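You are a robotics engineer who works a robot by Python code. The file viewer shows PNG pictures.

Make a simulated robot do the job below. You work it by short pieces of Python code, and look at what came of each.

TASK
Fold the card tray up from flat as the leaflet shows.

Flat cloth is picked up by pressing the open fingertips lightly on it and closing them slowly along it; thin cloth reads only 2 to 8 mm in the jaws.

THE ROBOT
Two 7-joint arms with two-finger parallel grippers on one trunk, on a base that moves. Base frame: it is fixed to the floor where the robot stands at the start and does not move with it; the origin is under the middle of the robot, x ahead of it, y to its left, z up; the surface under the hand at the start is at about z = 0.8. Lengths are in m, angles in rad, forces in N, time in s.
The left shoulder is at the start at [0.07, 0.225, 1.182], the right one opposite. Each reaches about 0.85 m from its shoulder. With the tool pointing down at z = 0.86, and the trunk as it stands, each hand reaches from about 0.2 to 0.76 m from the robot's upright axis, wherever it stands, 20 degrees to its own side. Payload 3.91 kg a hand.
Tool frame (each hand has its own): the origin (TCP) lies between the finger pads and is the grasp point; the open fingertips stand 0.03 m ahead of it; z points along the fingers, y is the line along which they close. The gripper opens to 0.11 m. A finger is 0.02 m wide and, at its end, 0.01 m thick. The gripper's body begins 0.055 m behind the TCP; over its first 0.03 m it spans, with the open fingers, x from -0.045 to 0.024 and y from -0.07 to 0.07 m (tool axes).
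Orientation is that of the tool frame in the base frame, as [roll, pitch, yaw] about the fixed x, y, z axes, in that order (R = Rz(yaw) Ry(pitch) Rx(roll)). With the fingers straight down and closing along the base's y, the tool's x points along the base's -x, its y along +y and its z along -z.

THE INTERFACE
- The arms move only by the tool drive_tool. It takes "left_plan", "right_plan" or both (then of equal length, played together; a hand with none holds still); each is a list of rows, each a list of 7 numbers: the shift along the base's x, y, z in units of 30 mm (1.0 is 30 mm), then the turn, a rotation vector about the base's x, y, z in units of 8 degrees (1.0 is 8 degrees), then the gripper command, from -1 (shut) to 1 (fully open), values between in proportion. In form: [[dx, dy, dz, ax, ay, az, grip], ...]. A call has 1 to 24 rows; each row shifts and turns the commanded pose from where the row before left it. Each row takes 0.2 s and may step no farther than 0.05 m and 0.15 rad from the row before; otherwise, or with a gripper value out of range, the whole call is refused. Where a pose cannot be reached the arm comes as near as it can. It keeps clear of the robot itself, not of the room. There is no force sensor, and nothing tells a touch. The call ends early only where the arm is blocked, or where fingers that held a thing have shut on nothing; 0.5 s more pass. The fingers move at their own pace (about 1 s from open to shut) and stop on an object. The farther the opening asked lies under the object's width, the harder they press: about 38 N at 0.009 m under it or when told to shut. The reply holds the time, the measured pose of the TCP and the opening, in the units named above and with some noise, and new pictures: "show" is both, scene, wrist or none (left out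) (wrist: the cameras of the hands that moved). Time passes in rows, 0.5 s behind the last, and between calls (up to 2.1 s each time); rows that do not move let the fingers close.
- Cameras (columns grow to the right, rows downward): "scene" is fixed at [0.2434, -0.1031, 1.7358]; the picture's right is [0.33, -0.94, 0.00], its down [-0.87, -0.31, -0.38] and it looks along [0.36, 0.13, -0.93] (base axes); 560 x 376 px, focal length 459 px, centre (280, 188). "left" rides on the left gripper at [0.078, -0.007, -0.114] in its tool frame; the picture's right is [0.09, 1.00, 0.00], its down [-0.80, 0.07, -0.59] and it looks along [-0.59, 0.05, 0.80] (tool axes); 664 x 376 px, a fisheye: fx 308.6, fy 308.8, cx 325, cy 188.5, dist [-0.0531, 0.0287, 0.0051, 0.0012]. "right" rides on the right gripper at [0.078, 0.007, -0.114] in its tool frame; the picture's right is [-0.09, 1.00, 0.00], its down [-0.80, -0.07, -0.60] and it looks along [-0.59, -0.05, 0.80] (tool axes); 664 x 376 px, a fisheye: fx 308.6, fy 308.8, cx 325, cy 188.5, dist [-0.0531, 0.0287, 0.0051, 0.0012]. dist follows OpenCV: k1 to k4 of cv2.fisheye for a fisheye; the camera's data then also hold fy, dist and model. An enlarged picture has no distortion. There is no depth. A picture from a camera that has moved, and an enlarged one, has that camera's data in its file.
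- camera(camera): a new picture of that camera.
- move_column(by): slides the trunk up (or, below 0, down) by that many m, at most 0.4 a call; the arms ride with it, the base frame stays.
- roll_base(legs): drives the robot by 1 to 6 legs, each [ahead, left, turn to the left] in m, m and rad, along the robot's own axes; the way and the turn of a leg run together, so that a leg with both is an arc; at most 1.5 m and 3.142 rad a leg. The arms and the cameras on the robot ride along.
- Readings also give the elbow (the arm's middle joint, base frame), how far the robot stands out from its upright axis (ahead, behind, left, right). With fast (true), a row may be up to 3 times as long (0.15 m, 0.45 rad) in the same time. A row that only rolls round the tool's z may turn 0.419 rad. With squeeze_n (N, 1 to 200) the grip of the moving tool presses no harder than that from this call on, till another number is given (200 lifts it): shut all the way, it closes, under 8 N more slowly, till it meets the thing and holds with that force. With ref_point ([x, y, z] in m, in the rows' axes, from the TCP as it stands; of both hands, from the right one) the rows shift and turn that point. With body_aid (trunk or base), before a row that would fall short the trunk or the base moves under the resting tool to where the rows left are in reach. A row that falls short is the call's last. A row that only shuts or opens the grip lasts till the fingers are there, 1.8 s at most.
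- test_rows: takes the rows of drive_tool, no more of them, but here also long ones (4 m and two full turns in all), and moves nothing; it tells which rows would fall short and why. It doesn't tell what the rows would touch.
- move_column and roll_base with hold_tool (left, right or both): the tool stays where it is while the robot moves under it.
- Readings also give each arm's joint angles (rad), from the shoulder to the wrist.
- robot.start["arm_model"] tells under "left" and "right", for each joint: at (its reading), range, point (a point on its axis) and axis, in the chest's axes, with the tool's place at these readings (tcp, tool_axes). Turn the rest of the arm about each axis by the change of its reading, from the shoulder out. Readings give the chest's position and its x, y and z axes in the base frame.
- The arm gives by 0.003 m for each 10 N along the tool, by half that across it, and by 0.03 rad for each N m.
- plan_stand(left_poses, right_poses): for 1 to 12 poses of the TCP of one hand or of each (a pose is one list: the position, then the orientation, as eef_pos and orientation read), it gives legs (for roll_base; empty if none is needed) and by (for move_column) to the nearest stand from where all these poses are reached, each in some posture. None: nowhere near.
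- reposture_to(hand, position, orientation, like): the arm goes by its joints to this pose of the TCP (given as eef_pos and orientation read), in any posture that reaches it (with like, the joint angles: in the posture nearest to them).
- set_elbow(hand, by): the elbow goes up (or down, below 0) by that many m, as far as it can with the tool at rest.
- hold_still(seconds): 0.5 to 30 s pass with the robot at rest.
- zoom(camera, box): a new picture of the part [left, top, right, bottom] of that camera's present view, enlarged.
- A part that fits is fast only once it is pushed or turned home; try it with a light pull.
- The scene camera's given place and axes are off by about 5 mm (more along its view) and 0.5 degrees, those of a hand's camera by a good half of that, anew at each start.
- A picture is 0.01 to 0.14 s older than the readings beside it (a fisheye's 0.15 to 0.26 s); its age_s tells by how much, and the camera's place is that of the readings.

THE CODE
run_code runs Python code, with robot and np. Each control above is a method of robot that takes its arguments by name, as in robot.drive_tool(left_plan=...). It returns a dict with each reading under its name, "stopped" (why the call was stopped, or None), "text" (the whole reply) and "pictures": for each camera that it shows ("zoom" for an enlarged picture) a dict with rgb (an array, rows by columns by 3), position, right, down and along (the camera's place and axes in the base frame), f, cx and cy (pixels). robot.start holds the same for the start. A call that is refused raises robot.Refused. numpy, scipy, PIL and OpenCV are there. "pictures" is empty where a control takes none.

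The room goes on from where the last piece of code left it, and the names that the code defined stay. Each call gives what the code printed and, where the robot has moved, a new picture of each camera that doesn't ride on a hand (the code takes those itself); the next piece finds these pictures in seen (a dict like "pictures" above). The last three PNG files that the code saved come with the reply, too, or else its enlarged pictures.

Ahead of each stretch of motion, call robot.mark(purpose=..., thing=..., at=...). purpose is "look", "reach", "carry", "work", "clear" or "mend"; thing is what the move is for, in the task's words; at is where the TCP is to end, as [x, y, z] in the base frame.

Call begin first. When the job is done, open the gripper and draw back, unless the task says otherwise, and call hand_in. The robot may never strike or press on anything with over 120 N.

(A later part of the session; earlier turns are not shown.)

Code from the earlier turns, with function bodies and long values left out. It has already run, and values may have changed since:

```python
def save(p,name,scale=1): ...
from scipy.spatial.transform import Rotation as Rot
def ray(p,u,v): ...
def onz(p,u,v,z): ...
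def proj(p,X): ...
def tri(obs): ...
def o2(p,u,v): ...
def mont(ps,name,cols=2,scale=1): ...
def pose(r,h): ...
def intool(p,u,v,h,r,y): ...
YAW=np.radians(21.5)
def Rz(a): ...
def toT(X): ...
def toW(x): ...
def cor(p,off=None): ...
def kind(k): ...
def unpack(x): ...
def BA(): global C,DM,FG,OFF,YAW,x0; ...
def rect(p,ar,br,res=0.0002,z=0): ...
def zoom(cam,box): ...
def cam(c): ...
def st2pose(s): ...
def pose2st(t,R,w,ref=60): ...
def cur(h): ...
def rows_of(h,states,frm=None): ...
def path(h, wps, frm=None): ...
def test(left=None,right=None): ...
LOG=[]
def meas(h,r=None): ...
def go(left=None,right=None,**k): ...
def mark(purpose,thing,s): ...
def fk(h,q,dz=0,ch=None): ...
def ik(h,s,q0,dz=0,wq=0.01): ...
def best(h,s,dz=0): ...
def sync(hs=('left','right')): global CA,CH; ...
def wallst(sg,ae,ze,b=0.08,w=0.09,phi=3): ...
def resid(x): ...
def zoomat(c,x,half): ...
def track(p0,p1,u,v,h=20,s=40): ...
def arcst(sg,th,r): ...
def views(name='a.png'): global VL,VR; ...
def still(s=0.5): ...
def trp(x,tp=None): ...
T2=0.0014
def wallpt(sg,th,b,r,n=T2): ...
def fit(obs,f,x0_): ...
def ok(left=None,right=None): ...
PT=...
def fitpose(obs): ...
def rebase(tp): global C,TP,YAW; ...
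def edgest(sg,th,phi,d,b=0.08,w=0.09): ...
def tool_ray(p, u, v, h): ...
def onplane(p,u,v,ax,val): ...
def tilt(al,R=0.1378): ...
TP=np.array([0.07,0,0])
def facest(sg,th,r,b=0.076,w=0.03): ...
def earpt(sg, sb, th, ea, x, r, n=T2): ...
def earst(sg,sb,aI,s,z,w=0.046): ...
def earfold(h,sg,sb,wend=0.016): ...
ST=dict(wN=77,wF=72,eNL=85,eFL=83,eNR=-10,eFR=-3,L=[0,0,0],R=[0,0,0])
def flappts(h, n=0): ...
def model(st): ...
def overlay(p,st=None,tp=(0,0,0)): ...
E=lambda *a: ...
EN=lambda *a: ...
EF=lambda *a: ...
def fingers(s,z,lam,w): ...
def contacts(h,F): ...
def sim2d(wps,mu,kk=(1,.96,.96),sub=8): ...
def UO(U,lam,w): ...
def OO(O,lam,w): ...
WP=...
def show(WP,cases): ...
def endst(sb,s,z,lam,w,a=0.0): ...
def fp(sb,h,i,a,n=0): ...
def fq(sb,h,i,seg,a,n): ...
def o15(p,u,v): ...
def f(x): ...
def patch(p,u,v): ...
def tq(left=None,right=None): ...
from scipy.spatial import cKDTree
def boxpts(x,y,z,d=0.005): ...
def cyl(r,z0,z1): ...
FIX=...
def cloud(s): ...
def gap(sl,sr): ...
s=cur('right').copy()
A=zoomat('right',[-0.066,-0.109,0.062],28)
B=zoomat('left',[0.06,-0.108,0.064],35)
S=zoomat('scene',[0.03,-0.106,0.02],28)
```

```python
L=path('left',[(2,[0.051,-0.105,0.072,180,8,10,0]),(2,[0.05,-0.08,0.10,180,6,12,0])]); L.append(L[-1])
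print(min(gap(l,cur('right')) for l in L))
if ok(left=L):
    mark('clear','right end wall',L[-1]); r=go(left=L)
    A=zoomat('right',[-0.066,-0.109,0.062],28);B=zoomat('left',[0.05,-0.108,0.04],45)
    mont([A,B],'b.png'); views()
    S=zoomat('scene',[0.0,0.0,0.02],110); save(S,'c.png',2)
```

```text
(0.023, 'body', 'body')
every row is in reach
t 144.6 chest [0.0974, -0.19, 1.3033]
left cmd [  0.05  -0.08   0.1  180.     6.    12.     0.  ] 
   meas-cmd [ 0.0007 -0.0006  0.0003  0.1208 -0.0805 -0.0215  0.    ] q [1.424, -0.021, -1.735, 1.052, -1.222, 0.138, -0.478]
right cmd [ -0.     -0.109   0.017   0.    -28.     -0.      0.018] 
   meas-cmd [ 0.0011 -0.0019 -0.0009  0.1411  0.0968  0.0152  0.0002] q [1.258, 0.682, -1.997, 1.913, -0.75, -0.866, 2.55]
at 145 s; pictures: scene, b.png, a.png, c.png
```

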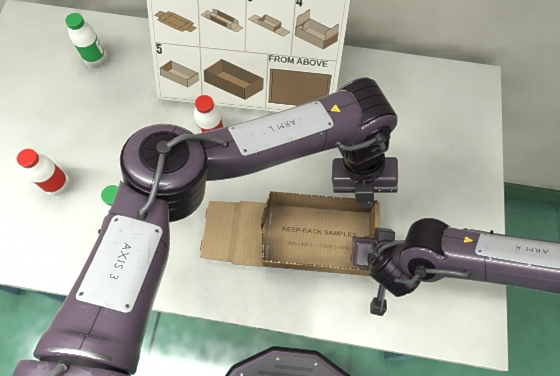

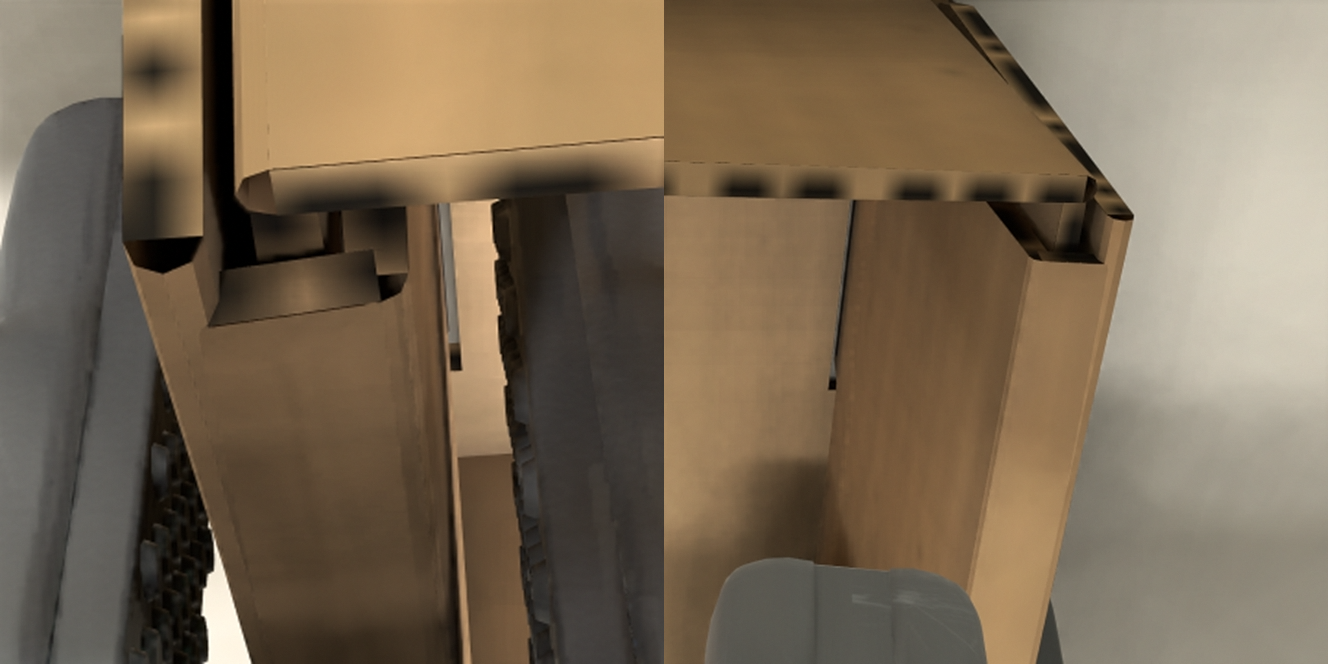

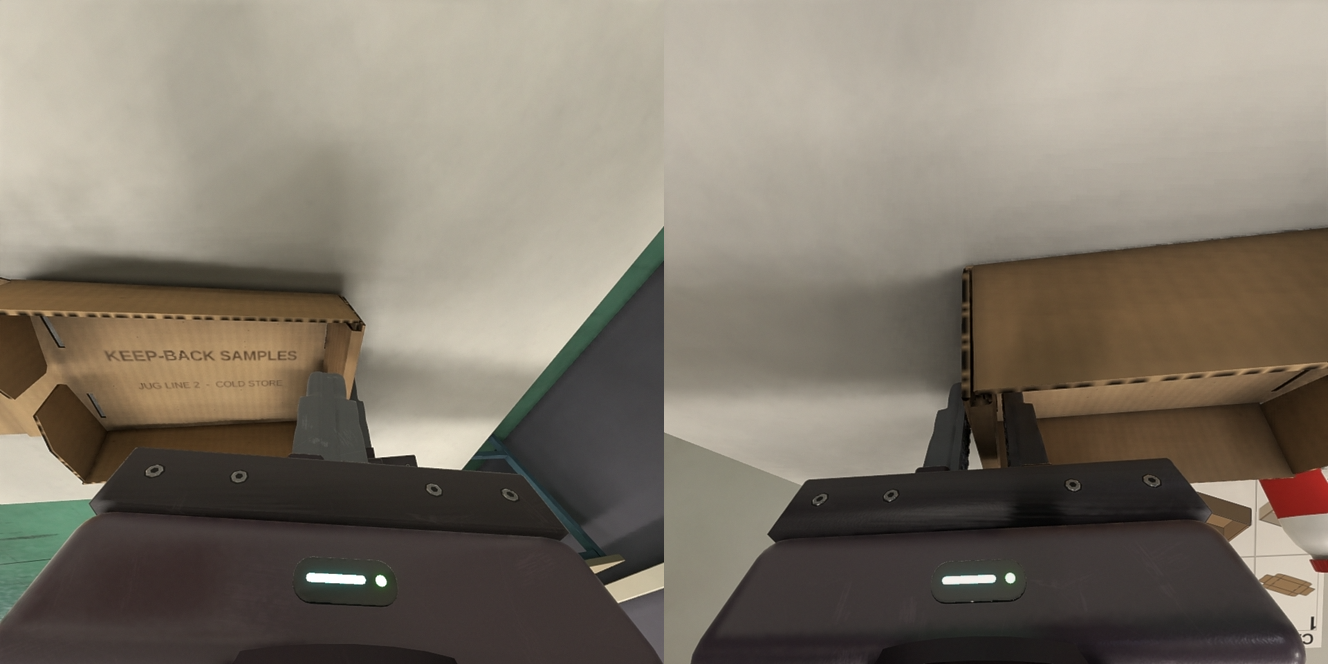

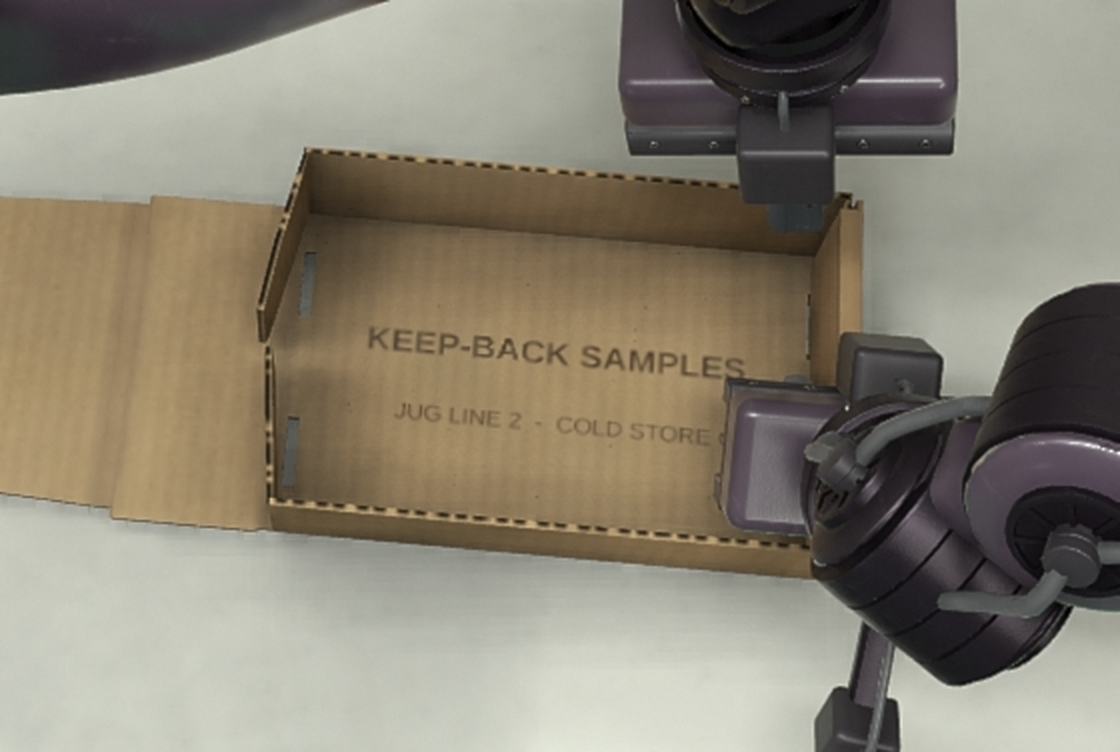

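```python
print(PT); print(ST,TP)
S1=zoomat('scene',[0.0,0.17,0.0],70); save(S1,'c.png',2)
print(LOG[-1]['text'])
```

```text
{'wallNR': [-0.1317, -0.1103, 0], 'wallNL': [-0.1317, 0.1103, 0], 'wallFR': [0.1317, -0.1103, 0], 'wallFL': [0.1317, 0.1103, 0], 'slotNR': [-0.0364, -0.1066, 0], 'slotNL': [-0.0364, 0.1066, 0], 'slotFR': [0.0364, -0.1066, 0], 'slotFL': [0.0364, 0.1066, 0], 'endNR': [-0.07, -0.1767, 0], 'endNL': [-0.07, 0.1767, 0], 'endFR': [0.07, -0.1767, 0], 'endFL': [0.07, 0.1767, 0], 'inNR': [-0.063, -0.2435, 0], 'inNL': [-0.063, 0.2435, 0], 'inFR': [0.063, -0.2435, 0], 'inFL': [0.063, 0.2435, 0]}
{'wN': np.float64(76.2830562051181), 'wF': 90, 'eNL': 85, 'eFL': 83, 'eNR': 90, 'eFR': 90, 'L': [0, 0, 0], 'R': [np.float64(91.18856413121753), np.float64(30.823657659177275), np.float64(1.2327592105221963)]} [0. 0. 0.]
time_s: 144.6
left_eef_pos: [0.5977, -0.1553, 0.9325]
left_orientation: [2.932, 0.103, 0.24]
left_grip_width: 0.0
left_joint angles: [1.424, -0.021, -1.735, 1.052, -1.222, 0.138, -0.478]
left_elbow: [0.3997, 0.0923, 1.254]
right_eef_pos: [0.5426, -0.2067, 0.8457]
right_orientation: [-3.14, 0.487, -2.89]
right_grip_width: 0.0182
right_joint angles: [1.258, 0.682, -1.997, 1.913, -0.75, -0.866, 2.55]
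right_elbow: [0.4821, -0.505, 1.2167]
left joints allow a turn about the tool's z of: [3.142, -3.665]
trunk travel left (down, up): [-0.797, 0.143]
robot x, y, heading: [0.0914, -0.1879, 0.245]
stands out: [0.615, 0.265, 0.28, 0.475]
chest position: [0.0974, -0.19, 1.3033]
chest axes: [[0.9703, 0.2418, -0.0045], [-0.2418, 0.9703, 0.0012], [0.0047, -0.0001, 1.0]]
at 145 s; pictures: c.png
```

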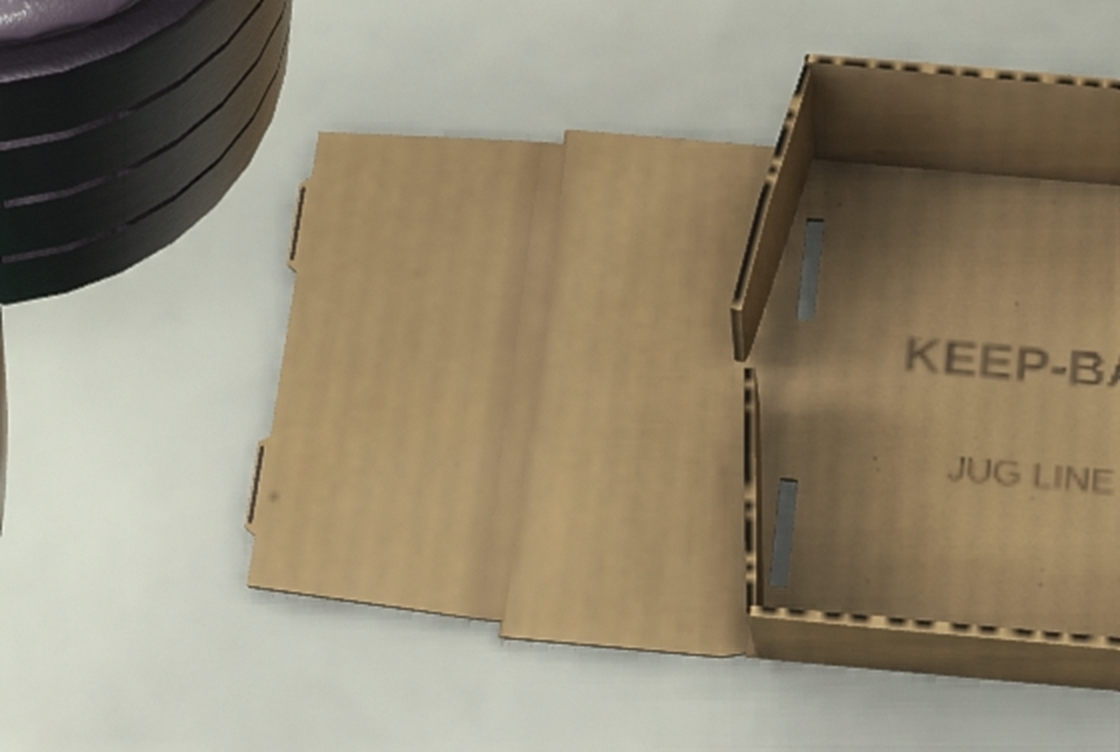

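```python
h_=lambda u,v:((u+.5)/2-.5,(v+.5)/2-.5)
obs=[('inFL',S1,*h_(319,131)),('inNL',S1,*h_(248,585)),('endFL',S1,*h_(567,129)),('endNL',S1,*h_(499,635)),('slotFL',S1,*h_(811,270)),('slotNL',S1,*h_(784,533))]
x=fitpose(obs)
for o in obs: print(o[0],onplane(o[1],o[2],o[3],2,0))
print('top corners', [onplane(S,*h_(u,v),2,0.0615) for u,v in[(305,150),(270,502),(849,196),(862,203)]])
print('ear tips',[onplane(S1,*h_(u,v),2,z) for u,v,z in[(738,308,.044),(750,370,.044),(740,358,.006),(809,60,.06),(753,608,.06)]])
st=dict(wN=90,wF=90,eNL=82,eFL=83,eNR=90,eFR=90,L=[0,0,0],R=[90,90,90])
save({'rgb':overlay(S,st,x)},'c.png',2)
# bottle from the picture before
print({k:v.min(0).tolist()+v.max(0).tolist() for k,v in FIX.items()})
p=seen['scene']; p['cam']='scene'
print('green cap',onplane(p,111,195,2,0.137),'base',onplane(p,130,215,2,0.0))
print('red cap',onplane(p,204,104,2,0.137),'base',onplane(p,211,130,2,0.0))
```

```text
pose [0.0003 0.0003 0.1887] [ 0.6  0.7 -0.5 -0.2  0.1  0.4  0.2 -0.1 -0.  -0.5 -0.3 -0.2]
inFL [0.0628 0.2444 0.    ]
inNL [-0.0637  0.2433  0.    ]
endFL [0.0699 0.1773 0.    ]
endNL [-0.0705  0.1769  0.    ]
slotFL [0.036 0.107 0.   ]
slotNL [-0.0366  0.1066  0.    ]
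top corners [array([0.0719, 0.111 , 0.0615]), array([-0.0728,  0.1094,  0.0615]), array([ 0.0732, -0.1078,  0.0615]), array([ 0.0707, -0.1131,  0.0615])]
ear tips [array([0.0091, 0.1223, 0.044 ]), array([-0.0069,  0.1175,  0.044 ]), array([0.0078, 0.1228, 0.006 ]), array([0.0722, 0.1104, 0.06  ]), array([-0.0715,  0.1092,  0.06  ])]
{'body': [-0.045, -0.06, -0.112, 0.026, 0.06, -0.05], 'flange': [-0.04191802435798646, -0.041981537493924866, -0.15, 0.042, 0.04197735819728686, -0.10999999999999996], 'wrist': [-0.06187898833798, -0.06197274582436527, -0.24, 0.062, 0.06196657638647108, -0.1499999999999999], 'cam': [0.065, -0.024, -0.15, 0.11, 0.024, -0.1], 'bracket': [0.03, -0.015, -0.175, 0.09, 0.015, -0.118]}
green cap [0.0061 0.4012 0.137 ] base [0.0139 0.4081 0.    ]
red cap [0.2201 0.2601 0.137 ] base [0.2375 0.2668 0.    ]
at 145 s; pictures: c.png
```

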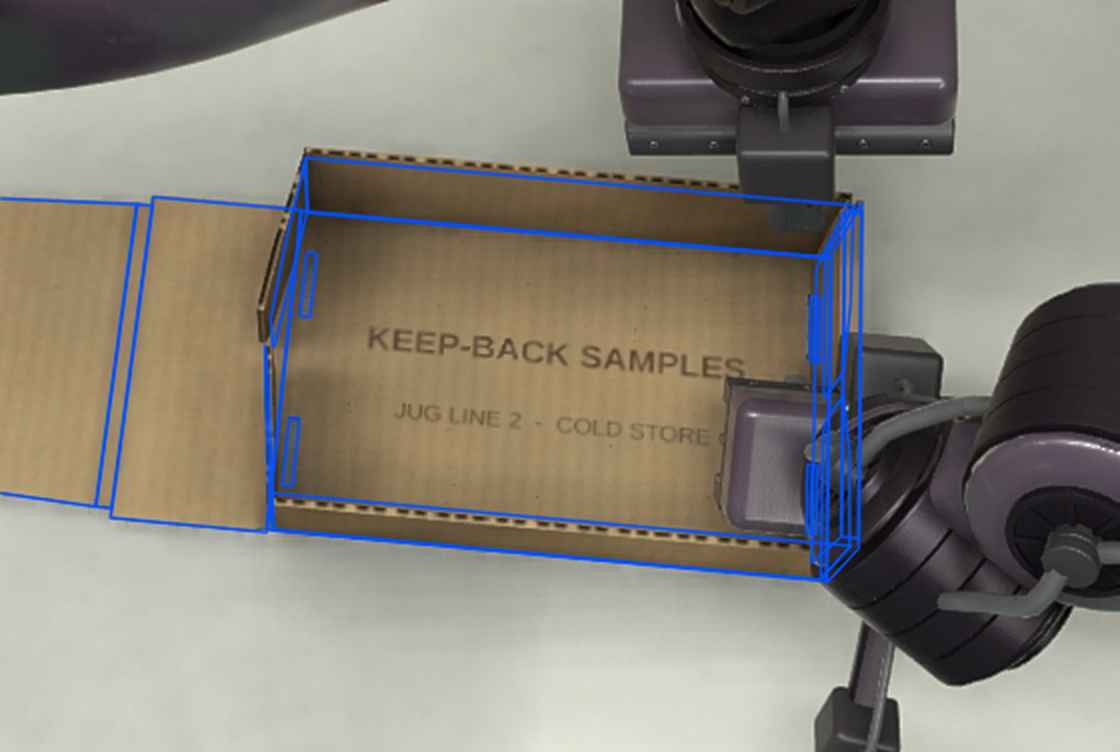

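```python
PIV=np.array([0,-0.1145,-0.003])
def Rx_(d): return Rot.from_rotvec([np.radians(d),0,0]).as_matrix()
def tilt(s,th):
    t,R,w=st2pose(s); Q=Rz(YAW)@Rx_(th)@Rz(YAW).T; p=toW(PIV)
    o=np.array(pose2st(p+Q@(t-p),Q@R,w)); o[3]=s[3]+(o[3]-s[3]+180)%360-180; return o
def tiltp(x,th): return (np.array(x)-PIV)@Rx_(th).T+PIV
def traycloud(st,th=0):
    out=[]
    for poly in model(st):
        P_=np.array(poly,float); c=P_.mean(0)
        for i in range(len(P_)):
            A_,B_=P_[i],P_[(i+1)%len(P_)]; n=int(np.linalg.norm(A_-B_)/0.003)+2
            E=np.linspace(A_,B_,n)
            for f in np.linspace(0,1,12): out.append(E*(1-f)+c*f)
    return toW(tiltp(np.vstack(out),th))
def bottle(a,b):
    an=np.linspace(0,2*np.pi,40); return toW(np.vstack([np.c_[a+r*np.cos(an),b+r*np.sin(an),np.full(40,z)] for z in np.arange(0,0.141,0.005) for r in [0.028 if z<0.115 else 0.02]]))
BOT=cKDTree(np.vstack([bottle(0.008,0.402),bottle(0.225,0.262)]))
def clr(s,tree):
    a,na=cloud(s); d,j=tree.query(a); i=d.argmin(); return round(float(d[i]),3),na[i]
st=dict(wN=88,wF=88,eNL=82,eFL=79,eNR=90,eFR=90,L=[0,0,0],R=[90,90,90])
TH=17
RH=cur('right').copy(); RH[6]=0.006
ths=[0]*5+list(TH*(0.5-0.5*np.cos(np.pi*np.arange(1,9)/8)))
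R_=[tilt(RH,t) for t in ths]
LA=tilt(endst(1,0.270,-0.022,45,0),TH); print(LA,R_[-1])
L=path('left',[(6,[0.025,0.11,0.122,180,2,19,0]),(7,LA)])
for l,t in zip(L,ths): print(np.round(l,3),round(t,1),clr(l,BOT),clr(l,cKDTree(traycloud(st,t))))
print(ok(L,R_))
```

```text
[ -0.       0.2588   0.0912 180.       0.      28.       0.    ] [ -0.      -0.1151   0.0177  -4.268  -28.3873 -15.6093   0.006 ]
[  0.049  -0.069   0.102 180.      5.76   12.349   0.   ] 0 (0.271, 'body') (0.04, 'fingers')
[  0.045  -0.042   0.106 180.      5.143  13.272   0.   ] 0 (0.25, 'body') (0.045, 'fingers')
[  0.04   -0.004   0.111 180.      4.303  14.584   0.   ] 0 (0.217, 'cam') (0.051, 'fingers')
[  0.035   0.038   0.116 180.      3.396  16.099   0.   ] 0 (0.183, 'cam') (0.058, 'fingers')
[  0.03    0.078   0.12  180.      2.577  17.633   0.   ] 0 (0.156, 'cam') (0.064, 'fingers')
[  0.025   0.11    0.122 180.      2.     19.      0.   ] 0.6 (0.138, 'cam') (0.058, 'fingers')
[  0.021   0.137   0.12  180.      1.592  20.396   0.   ] 2.5 (0.126, 'cam') (0.057, 'fingers')
[  0.016   0.166   0.116 180.      1.191  22.031   0.   ] 5.2 (0.116, 'cam') (0.061, 'fingers')
[  0.011   0.194   0.11  180.      0.817  23.739   0.   ] 8.5 (0.1, 'body') (0.06, 'fingers')
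[  0.007   0.219   0.103 180.      0.49   25.355   0.   ] 11.8 (0.072, 'body') (0.029, 'fingers')
[  0.003   0.24    0.097 180.      0.232  26.714   0.   ] 14.5 (0.048, 'body') (0.012, 'fingers')
[  0.001   0.254   0.093 180.      0.061  27.651   0.   ] 16.4 (0.032, 'body') (0.017, 'fingers')
[ -0.      0.259   0.091 180.      0.     28.      0.   ] 17.0 (0.026, 'body') (0.025, 'fingers')
every row is in reach
True
at 145 s; pictures: scene
```

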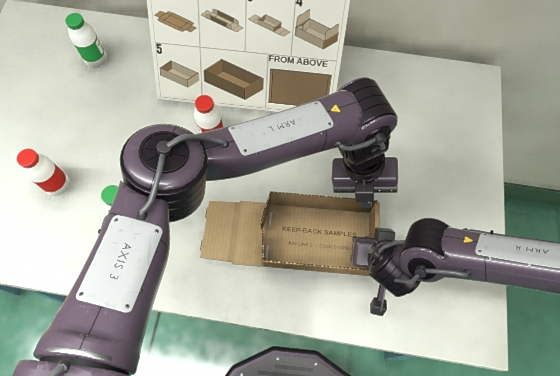

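```python
TH=20
ths=[0]*4+list(TH*(0.5-0.5*np.cos(np.pi*np.arange(1,10)/9)))
RH[1]=-0.1095
R_=[tilt(RH,t) for t in ths]
LA=tilt(endst(1,0.268,-0.024,44,0),TH)
L=path('left',[(5,[0.025,0.10,0.122,180,2,18,0]),(4,[0.005,0.232,0.118,180,0.3,23,0]),(4,LA)])
for l,t in zip(L,ths): print(np.round(l,3),round(t,1),clr(l,BOT),clr(l,cKDTree(traycloud(st,t))))
L.append(L[-1])
if ok(L,R_):
    mark('reach','left end wall (under the flap)',L[-1]); r=go(L,R_)
    views(); S=zoomat('scene',[0.0,0.08,0.05],130); save(S,'c.png',2)
```

```text
[  0.048  -0.067   0.102 180.      5.672  12.428   0.   ] 0 (0.269, 'body') (0.04, 'fingers')
[  0.044  -0.033   0.108 180.      4.855  13.524   0.   ] 0 (0.243, 'cam') (0.047, 'fingers')
[  0.037   0.012   0.114 180.      3.803  15.006   0.   ] 0 (0.205, 'cam') (0.055, 'fingers')
[  0.031   0.059   0.12  180.      2.767  16.592   0.   ] 0 (0.17, 'cam') (0.063, 'fingers')
[  0.025   0.1     0.122 180.      2.     18.      0.   ] 0.6 (0.146, 'cam') (0.059, 'fingers')
[  0.019   0.138   0.122 180.      1.45   19.392   0.   ] 2.3 (0.129, 'cam') (0.059, 'fingers')
[  0.013   0.179   0.121 180.      0.939  20.904   0.   ] 5.0 (0.122, 'cam') (0.075, 'fingers')
[  0.008   0.213   0.119 180.      0.534  22.214   0.   ] 8.3 (0.089, 'body') (0.068, 'fingers')
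[  0.005   0.232   0.118 180.      0.3    23.      0.   ] 11.7 (0.069, 'body') (0.043, 'fingers')
[  0.003   0.24    0.116 180.      0.181  23.391   0.   ] 15.0 (0.061, 'body') (0.026, 'fingers')
[  0.002   0.246   0.112 180.      0.086  23.708   0.   ] 17.7 (0.053, 'body') (0.015, 'fingers')
[  0.      0.251   0.109 180.      0.023  23.922   0.   ] 19.4 (0.048, 'body') (0.02, 'fingers')
[  0.      0.252   0.108 180.      0.     24.      0.   ] 20.0 (0.046, 'body') (0.024, 'fingers')
every row is in reach
t 148.4 chest [0.0957, -0.1878, 1.3007]
left cmd [  0.       0.2521   0.1081 180.       0.      24.       0.    ] 
   meas-cmd [ 0.0005 -0.0015  0.0029 -0.1659  0.3045 -0.3038  0.    ] q [1.386, 1.161, -1.716, 1.791, -1.044, 0.199, -0.949]
right cmd [ -0.      -0.1166   0.0175  -5.0346 -28.5379 -18.3569   0.006 ] 
   meas-cmd [-0.0002 -0.0008  0.      0.0959  0.0276 -0.0251  0.0033] q [1.269, 0.951, -2.131, 1.965, -0.185, -0.545, 2.22]
at 148 s; pictures: scene, a.png, c.png
```

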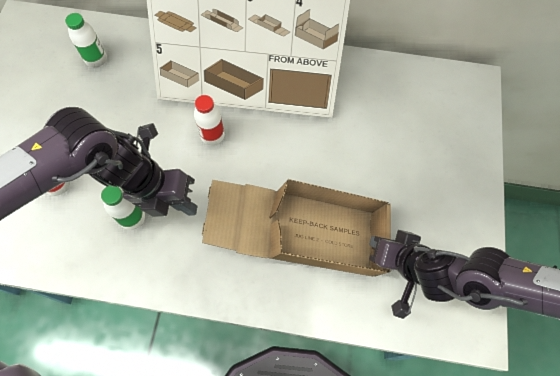

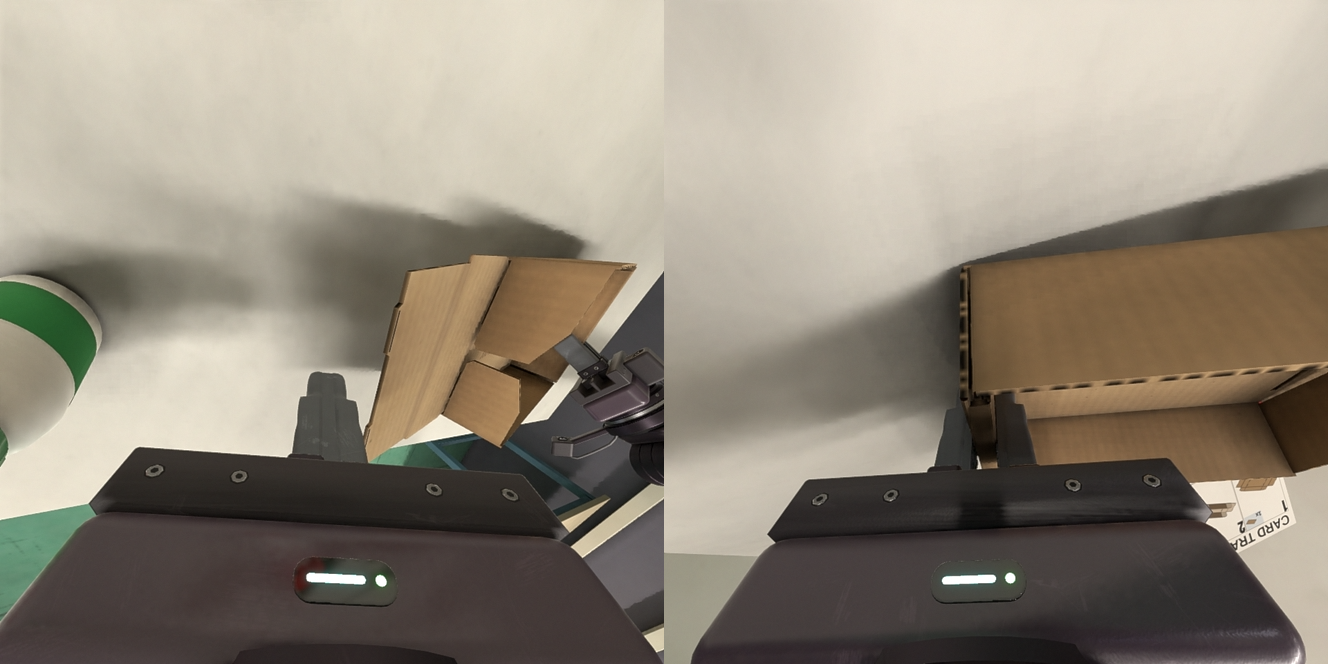

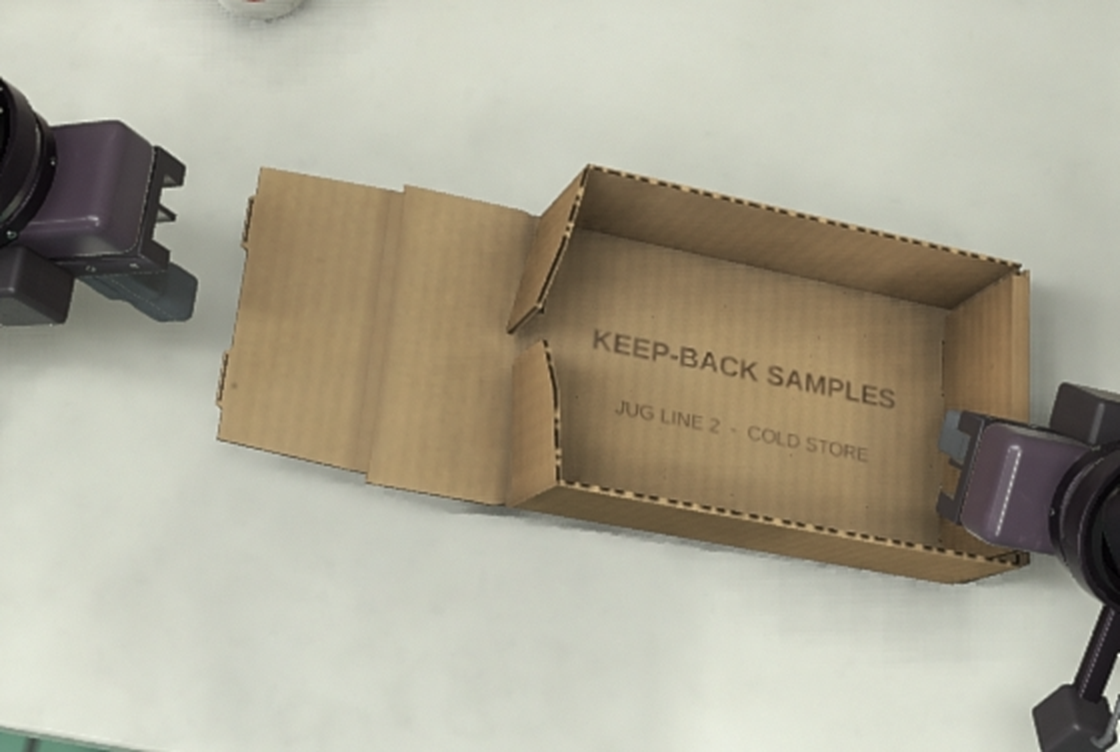

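```python
def untiltp(x,th): return (np.array(x)-PIV)@Rx_(th)+PIV
obs=[(S,*h_(261,167)),(VL,409,270),(S,*h_(404,184)),(VL,471,255),(S,*h_(218,437)),(S,*h_(367,482)),(S,*h_(589,165)),(VL,636,265),(S,*h_(559,483)),(VL,501,447)]
def f(x):
    th,h1,h2,da,db,yw=x; h=[h1,h2,h2]
    X=[fp(1,h,3,.063,T2)]*2+[fp(1,h,1,.07,T2)]*2+[fp(1,h,3,-.063,T2),fp(1,h,1,-.07,T2)]+[[.072,.1105,.0612]]*2+[[-.072,.1105,.0612]]*2
    return trp(tiltp(X,th),[da,db,yw])
x,e=fit(obs,f,[20,0,0,0,0,0]); print(x,e); print(f(x), untiltp(f(x),20))
```

```text
[21.2808 -7.2586  3.6896  0.001   0.0009  0.1545] [-0.2 -1.4 -0.3  0.1 -0.2 -0.5 -0.3 -0.7 -0.8 -1.  -1.2 -1.5  2.3 -2.8 -5.9  2.9  2.6 -2.7  5.7  1.8]
[[ 0.0634  0.2216  0.1218]
 [ 0.0634  0.2216  0.1218]
 [ 0.0705  0.1594  0.0979]
 [ 0.0705  0.1594  0.0979]
 [-0.0626  0.2212  0.1218]
 [-0.0695  0.159   0.0979]
 [ 0.0728  0.0729  0.1385]
 [ 0.0728  0.0729  0.1385]
 [-0.0712  0.0725  0.1385]
 [-0.0712  0.0725  0.1385]] [[ 0.0634  0.244  -0.0007]
 [ 0.0634  0.244  -0.0007]
 [ 0.0705  0.1774 -0.0019]
 [ 0.0705  0.1774 -0.0019]
 [-0.0626  0.2437 -0.0006]
 [-0.0695  0.177  -0.0018]
 [ 0.0728  0.11    0.0658]
 [ 0.0728  0.11    0.0658]
 [-0.0712  0.1096  0.066 ]
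 [-0.0712  0.1096  0.066 ]]
at 148 s; pictures: none, as the robot has not moved
```

```python
E=lambda t:endst(1,*t)
wps=[(3,E((0.236,-0.024,45,0))+[19.5]),(4,E(WP[1][1:])+[11]),(3,E(WP[2][1:])+[4.5]),(3,E(WP[3][1:])+[0]),(3,E(OO((0.135,0.049),45,0.055))+[0])]
P_=path('left',wps,frm=endst(1,0.268,-0.024,44,0)+[20])
L=[tilt(p[:7],p[7]) for p in P_]; R_=[tilt(RH,p[7]) for p in P_]
for l,p,r_ in zip(L,P_,R_): print(np.round(l,3),round(p[7],1),clr(l,BOT),gap(l,r_))
L.append(L[-1])
if ok(L,R_):
    mark('work','left end wall up',L[-1]); r=go(L,R_)
    views(); S=zoomat('scene',[0.0,0.05,0.03],110); save(S,'c.png',2)
```

```text
[ -0.      0.246   0.105 180.     -0.     24.323   0.   ] 19.9 (0.05, 'body') (0.322, 'fingers', 'body')
[ -0.      0.233   0.1   180.     -0.     24.979   0.   ] 19.8 (0.058, 'body') (0.309, 'fingers', 'body')
[ -0.      0.223   0.094 180.     -0.     25.5     0.   ] 19.5 (0.064, 'body') (0.298, 'fingers', 'body')
[ -0.      0.217   0.093 180.      0.     26.124   0.   ] 18.4 (0.067, 'body') (0.291, 'fingers', 'body')
[  0.      0.212   0.095 180.     -0.     27.325   0.001] 16.2 (0.071, 'body') (0.281, 'fingers', 'body')
[ -0.      0.208   0.098 180.      0.     28.989   0.002] 13.5 (0.072, 'body') (0.272, 'fingers', 'body')
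[  0.      0.204   0.097 180.     -0.     31.      0.004] 11.0 (0.07, 'body') (0.264, 'fingers', 'body')
[  0.      0.201   0.092 180.      0.     34.023   0.013] 8.8 (0.064, 'body') (0.253, 'fingers', 'body')
[ -0.      0.197   0.086 180.      0.     37.726   0.028] 6.5 (0.056, 'body') (0.24, 'fingers', 'body')
[ -0.      0.191   0.08  180.      0.     40.5     0.04 ] 4.5 (0.046, 'wrist') (0.226, 'fingers', 'body')
[ -0.      0.181   0.075 180.      0.     42.455   0.047] 2.5 (0.043, 'wrist') (0.211, 'fingers', 'body')
[ -0.      0.168   0.07  180.      0.     44.227   0.053] 0.8 (0.043, 'wrist') (0.194, 'fingers', 'body')
[ -0.      0.154   0.069 180.      0.     45.      0.055] 0.0 (0.049, 'wrist') (0.178, 'fingers', 'body')
[  0.      0.138   0.069 180.      0.     45.      0.055] 0.0 (0.06, 'wrist') (0.162, 'fingers', 'body')
[ -0.      0.123   0.068 180.      0.     45.      0.055] 0.0 (0.071, 'wrist') (0.146, 'fingers', 'body')
[ -0.      0.116   0.068 180.      0.     45.      0.055] 0.0 (0.076, 'wrist') (0.139, 'fingers', 'body')
every row is in reach
t 152.1 chest [0.096, -0.1883, 1.3019]
left cmd [ -0.       0.1156   0.0684 180.       0.      45.       0.055 ] 
   meas-cmd [ 0.0001  0.0012  0.0018  0.1897  0.1701 -0.5041 -0.0003] q [1.11, 0.979, -1.656, 1.695, -0.656, 0.319, -0.906]
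right cmd [ -0.      -0.1095   0.017    0.     -28.      -0.       0.006 ] 
   meas-cmd [ 0.0009 -0.0026 -0.0012 -0.1578  0.038  -0.4283  0.0033] q [1.272, 0.689, -2.023, 1.918, -0.719, -0.857, 2.543]
at 152 s; pictures: scene, a.png, c.png
```

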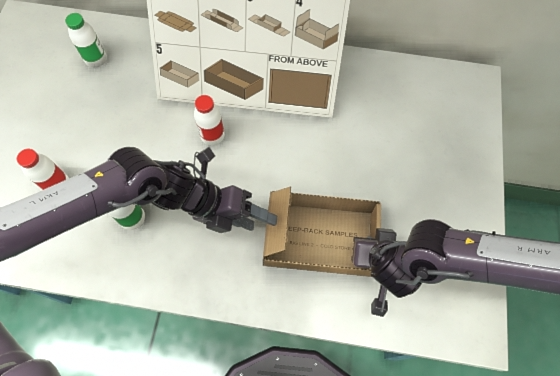

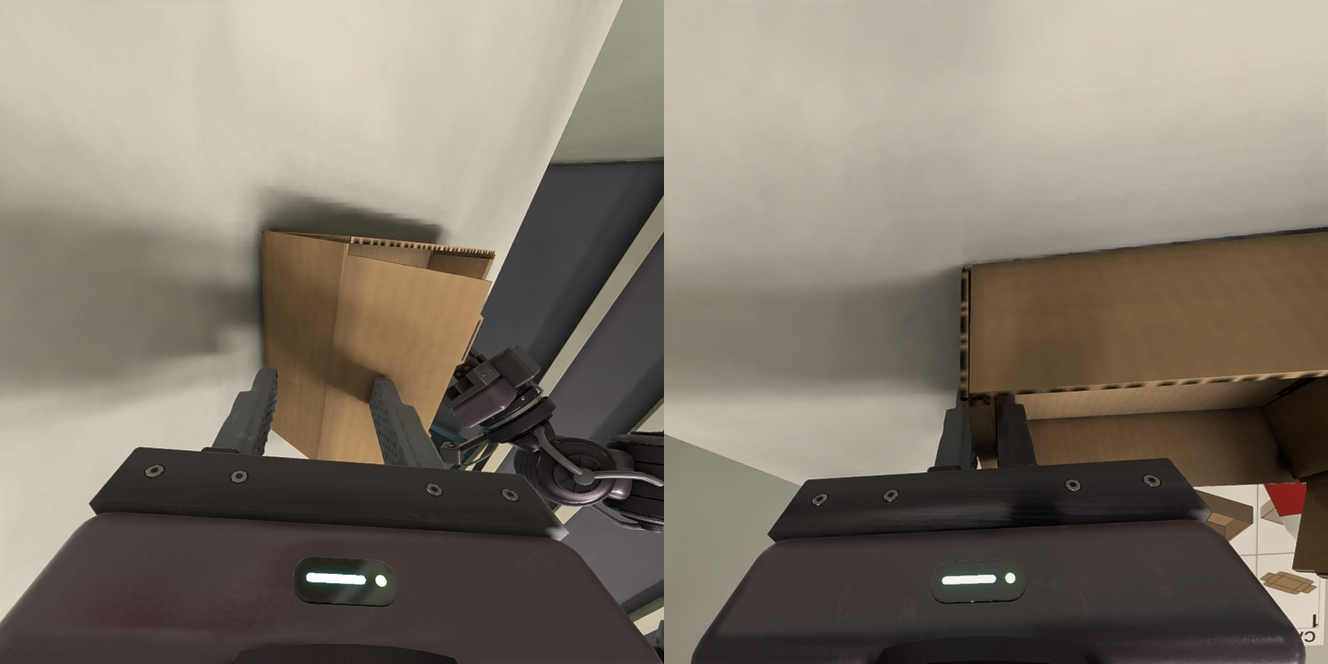

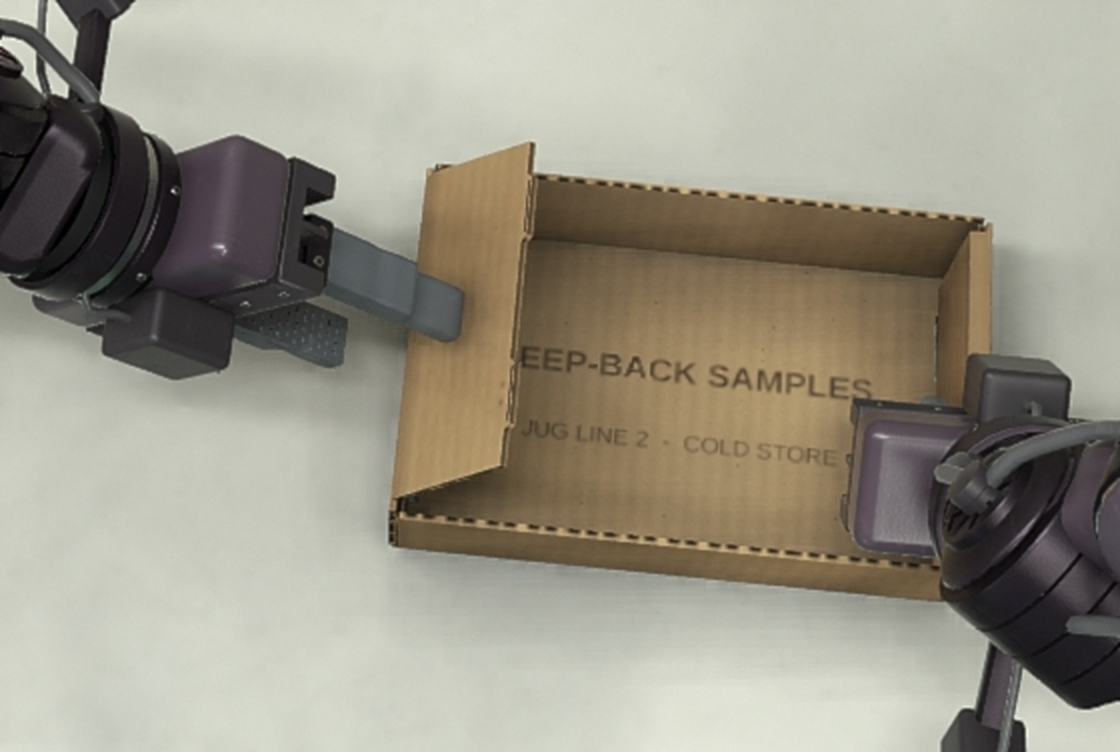

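```python
S1=zoomat('scene',[-0.06,0.105,0.03],24); S2=zoomat('scene',[0.06,0.10,0.05],24);S3=zoomat('scene',[0.05,-0.105,0.03],24); S4=zoomat('scene',[0.0,0.0,0.0],48)
st=dict(wN=88,wF=88,eNL=90,eFL=90,eNR=90,eFR=90,L=[91,30,1],R=[90,90,90])
mont([overlay(p,st) for p in(S1,S2,S3)]+[S1['rgb']],'c.png')
obs=[(S,*h_(532,143)),(VL,491,280),(S,*h_(503,466)),(S,*h_(428,169)),(VL,348,238),(S,*h_(389,512)),(VL,262,232),(S,*h_(389,546))]
def f(x):
    h1,h2,da,db,yw=x; h=[h1,h2,1]
    X=[fq(1,h,3,2,.063,-T2)]*2+[fq(1,h,3,2,-.063,-T2)]+[fq(1,h,1,0,.07,-T2)]*2+[fq(1,h,1,0,-.07,-T2),fq(1,h,0,0,.07,-T2),fq(1,h,0,0,-.07,-T2)]
    return trp(X,[da,db,yw])
x,e=fit(obs,f,[90,30,0,0,0]); print(x,e); print(f(x))
```

```text
[92.45   30.8106 -0.0007 -0.0042 -1.2284] [ 1.2 -0.4 -4.3 -0.4 -3.1 -0.9  5.6  0.5 -3.6  2.7  2.6 -1.5 -0.4 -3.7  1.5  0.2]
[[ 0.0639  0.0684  0.1182]
 [ 0.0639  0.0684  0.1182]
 [-0.0621  0.0711  0.1182]
 [ 0.0717  0.106   0.0622]
 [ 0.0717  0.106   0.0622]
 [-0.0683  0.109   0.0622]
 [ 0.0718  0.1087 -0.0013]
 [-0.0682  0.1117 -0.0013]]
at 152 s; pictures: c.png
```

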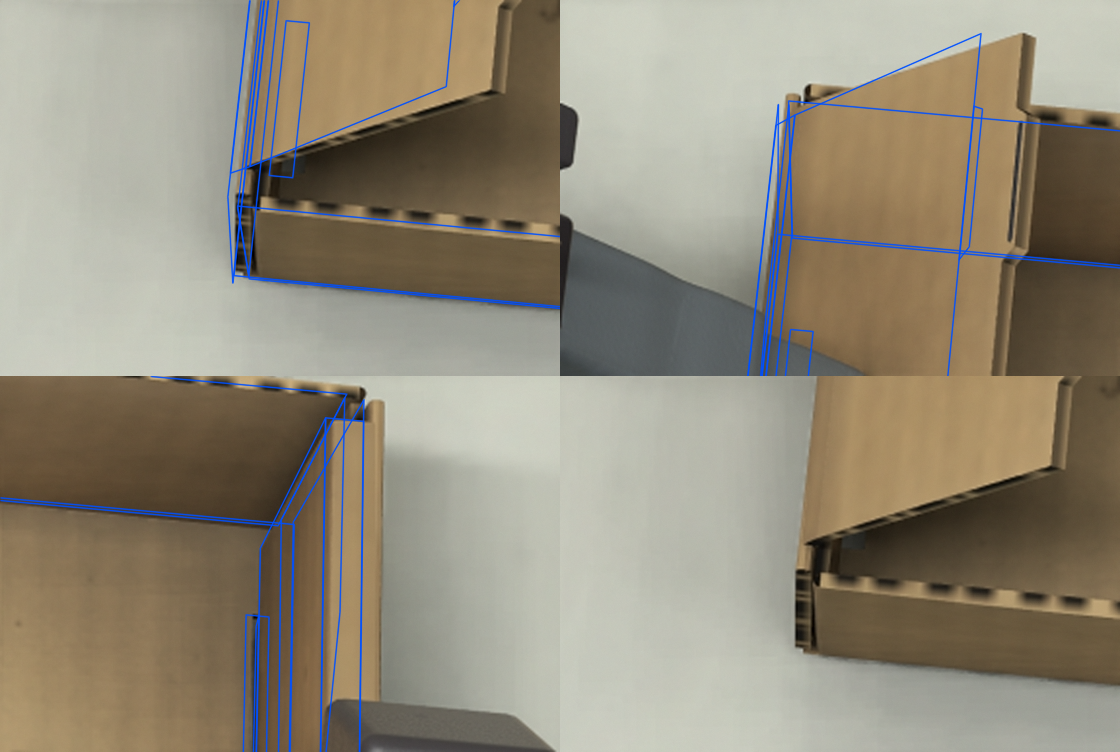

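```python
rebase([0,-0.0015,0])
L=path('left',[(3,E(OO((0.115,0.049),40,0.055))),(3,E(OO((0.113,0.048),21,0.055))),(4,E(OO((0.114,0.044),0,0.050)))]); L.append(L[-1])
print(min(gap(l,cur('right')) for l in L))
if ok(L):
    mark('work','left inner wall over the ears',L[-1]); r=go(L)
    views(); S=zoomat('scene',[0.0,0.05,0.03],110); save(S,'c.png',2)
    A=zoomat('left',[0.066,0.10,0.055],50); B=zoomat('right',[0.0,0.09,0.04],60); mont([A,B],'b.png')
```

```text
tray now [ 0.5277 -0.0976  0.804 ] 14.251432387479742 from start [-0.0268 -0.0128  0.    ]
(0.077, 'body', 'body')
every row is in reach
t 154.4 chest [0.0973, -0.1885, 1.3021]
left cmd [ -0.      0.089   0.044 180.      0.     -0.      0.05 ] 
   meas-cmd [-0.0007 -0.0009  0.0036  0.0713  0.2871 -0.492   0.0011] q [1.353, 0.398, -1.801, 1.571, -1.262, -0.202, -0.401]
right cmd [ -0.     -0.108   0.017   0.    -28.     -0.      0.006] 
   meas-cmd [ 0.0012 -0.0034 -0.0013 -0.1885  0.0399  0.1232  0.0033] q [1.271, 0.681, -2.014, 1.915, -0.745, -0.862, 2.56]
at 154 s; pictures: scene, a.png, c.png, b.png
```

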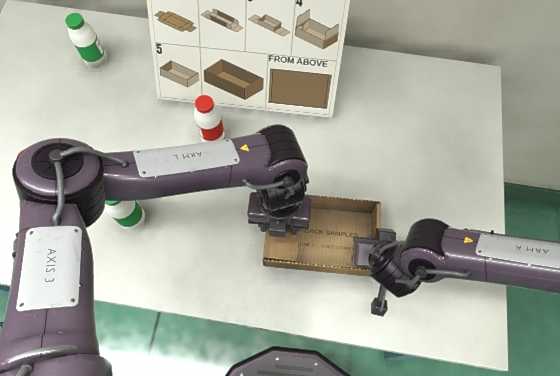

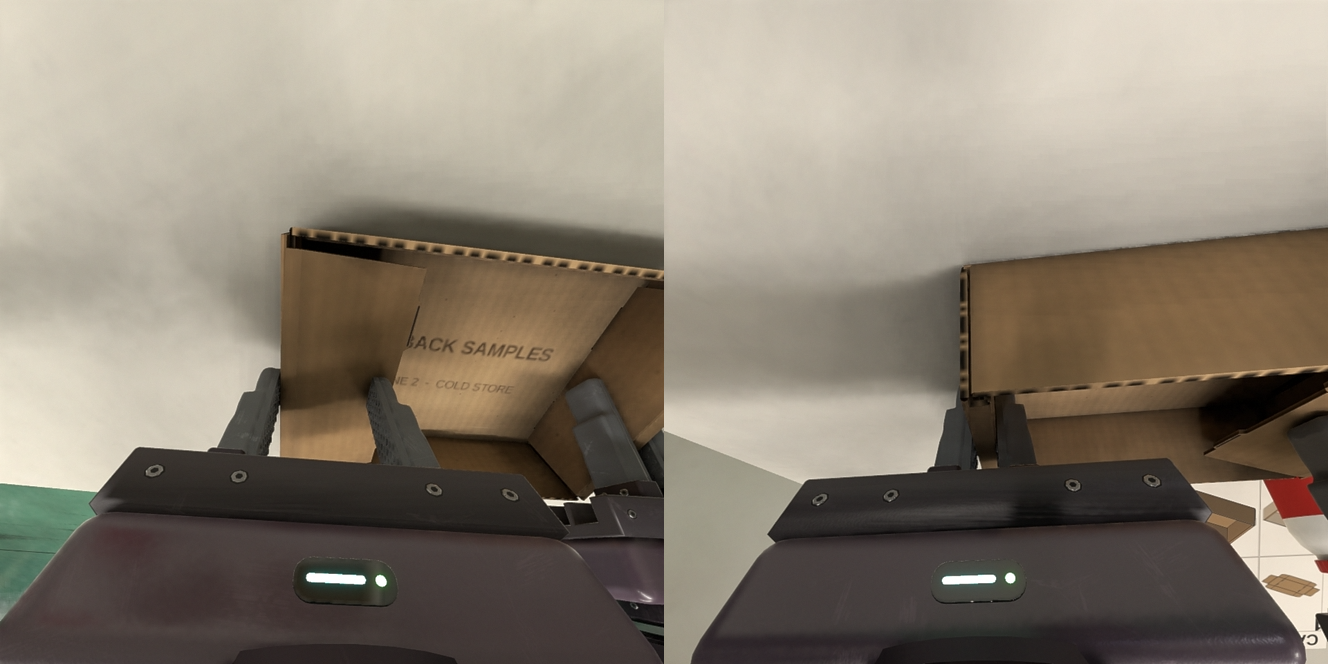

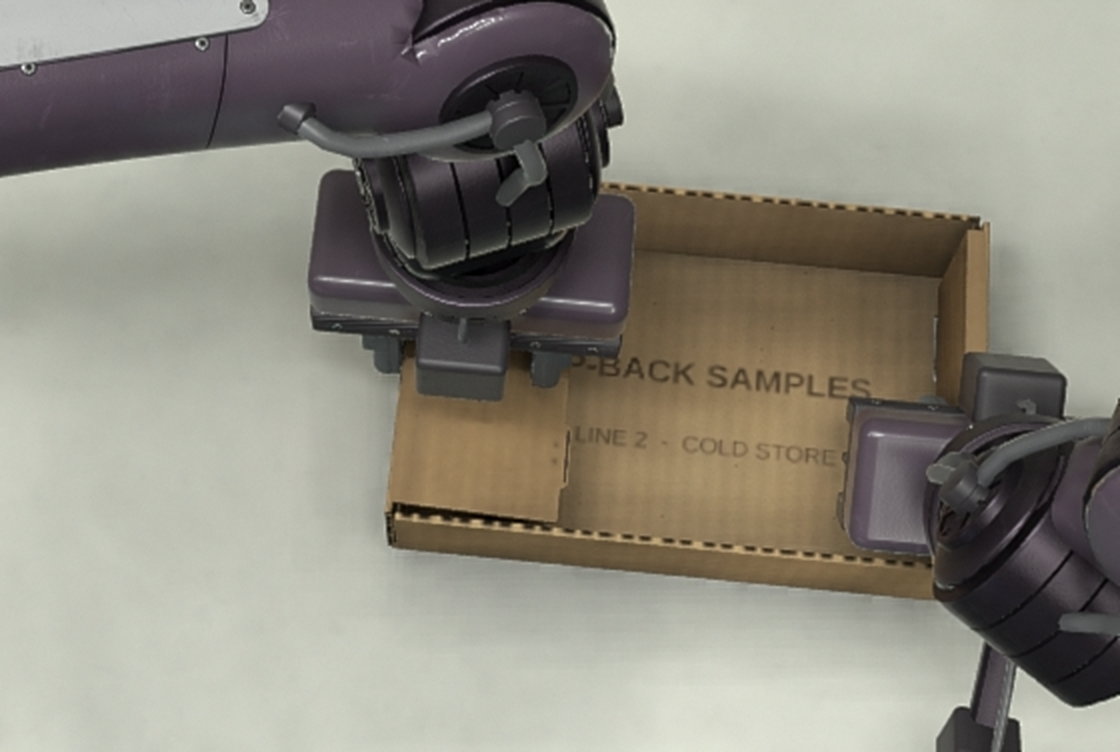

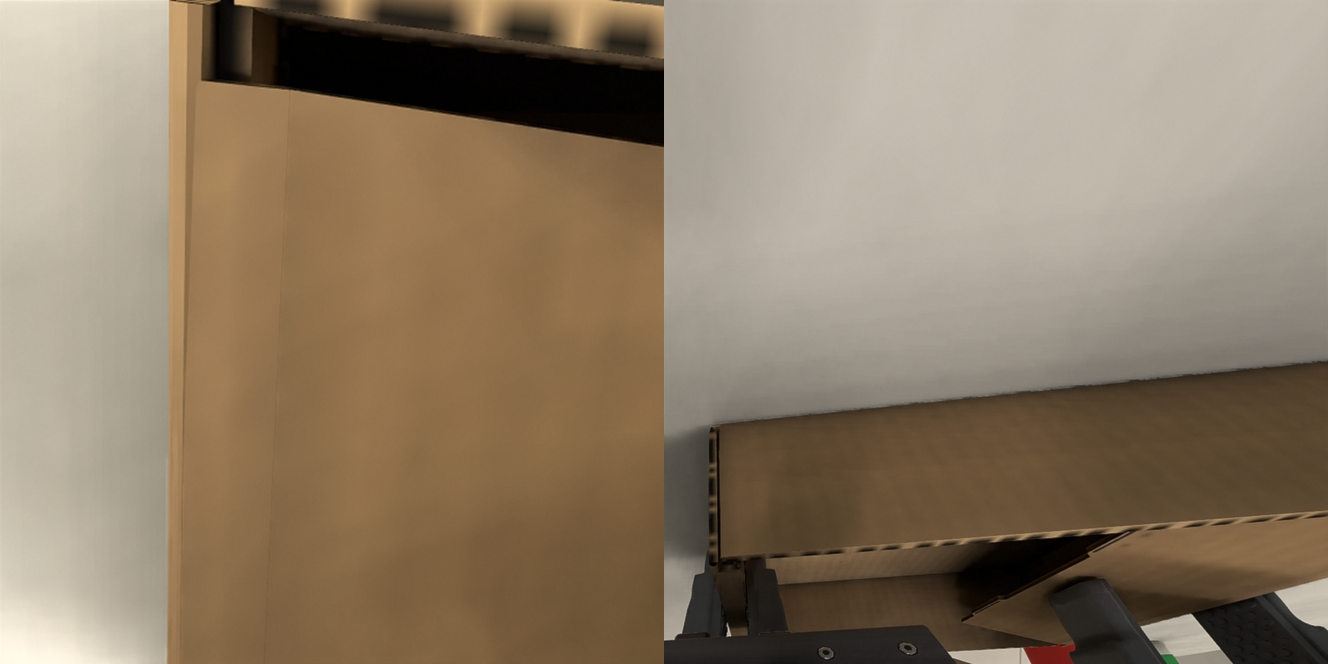

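```python
L=path('left',[(3,E(OO((0.114,0.035),0,0.039))),(4,E(OO((0.114,0.0235),0,0.024)))]); L.append(L[-1].copy())
for i in range(len(L)-1): L[i][6]=L[i+1][6]
if ok(L):
    mark('work','left inner wall over the ears',L[-1]); r=go(L)
    views(); S=zoomat('scene',[-0.03,0.09,0.03],40); save(S,'c.png',2)
    A=zoomat('left',[0.05,0.10,0.055],60); B=zoomat('right',[0.0,0.09,0.04],40); mont([A,B],'b.png')
```

```text
every row is in reach
t 156.1 chest [0.0969, -0.1885, 1.302]
left cmd [ -0.       0.102    0.0235 180.       0.      -0.       0.024 ] 
   meas-cmd [-0.0004 -0.0028  0.0054 -0.1564 -0.1153 -0.2628  0.0003] q [1.323, 0.426, -1.824, 1.555, -1.211, -0.227, -0.45]
right cmd [ -0.     -0.108   0.017   0.    -28.     -0.      0.006] 
   meas-cmd [-0.0003 -0.0039 -0.0008 -0.2315 -0.074   0.3025  0.0033] q [1.271, 0.682, -2.014, 1.913, -0.749, -0.862, 2.56]
at 156 s; pictures: scene, a.png, c.png, b.png
```

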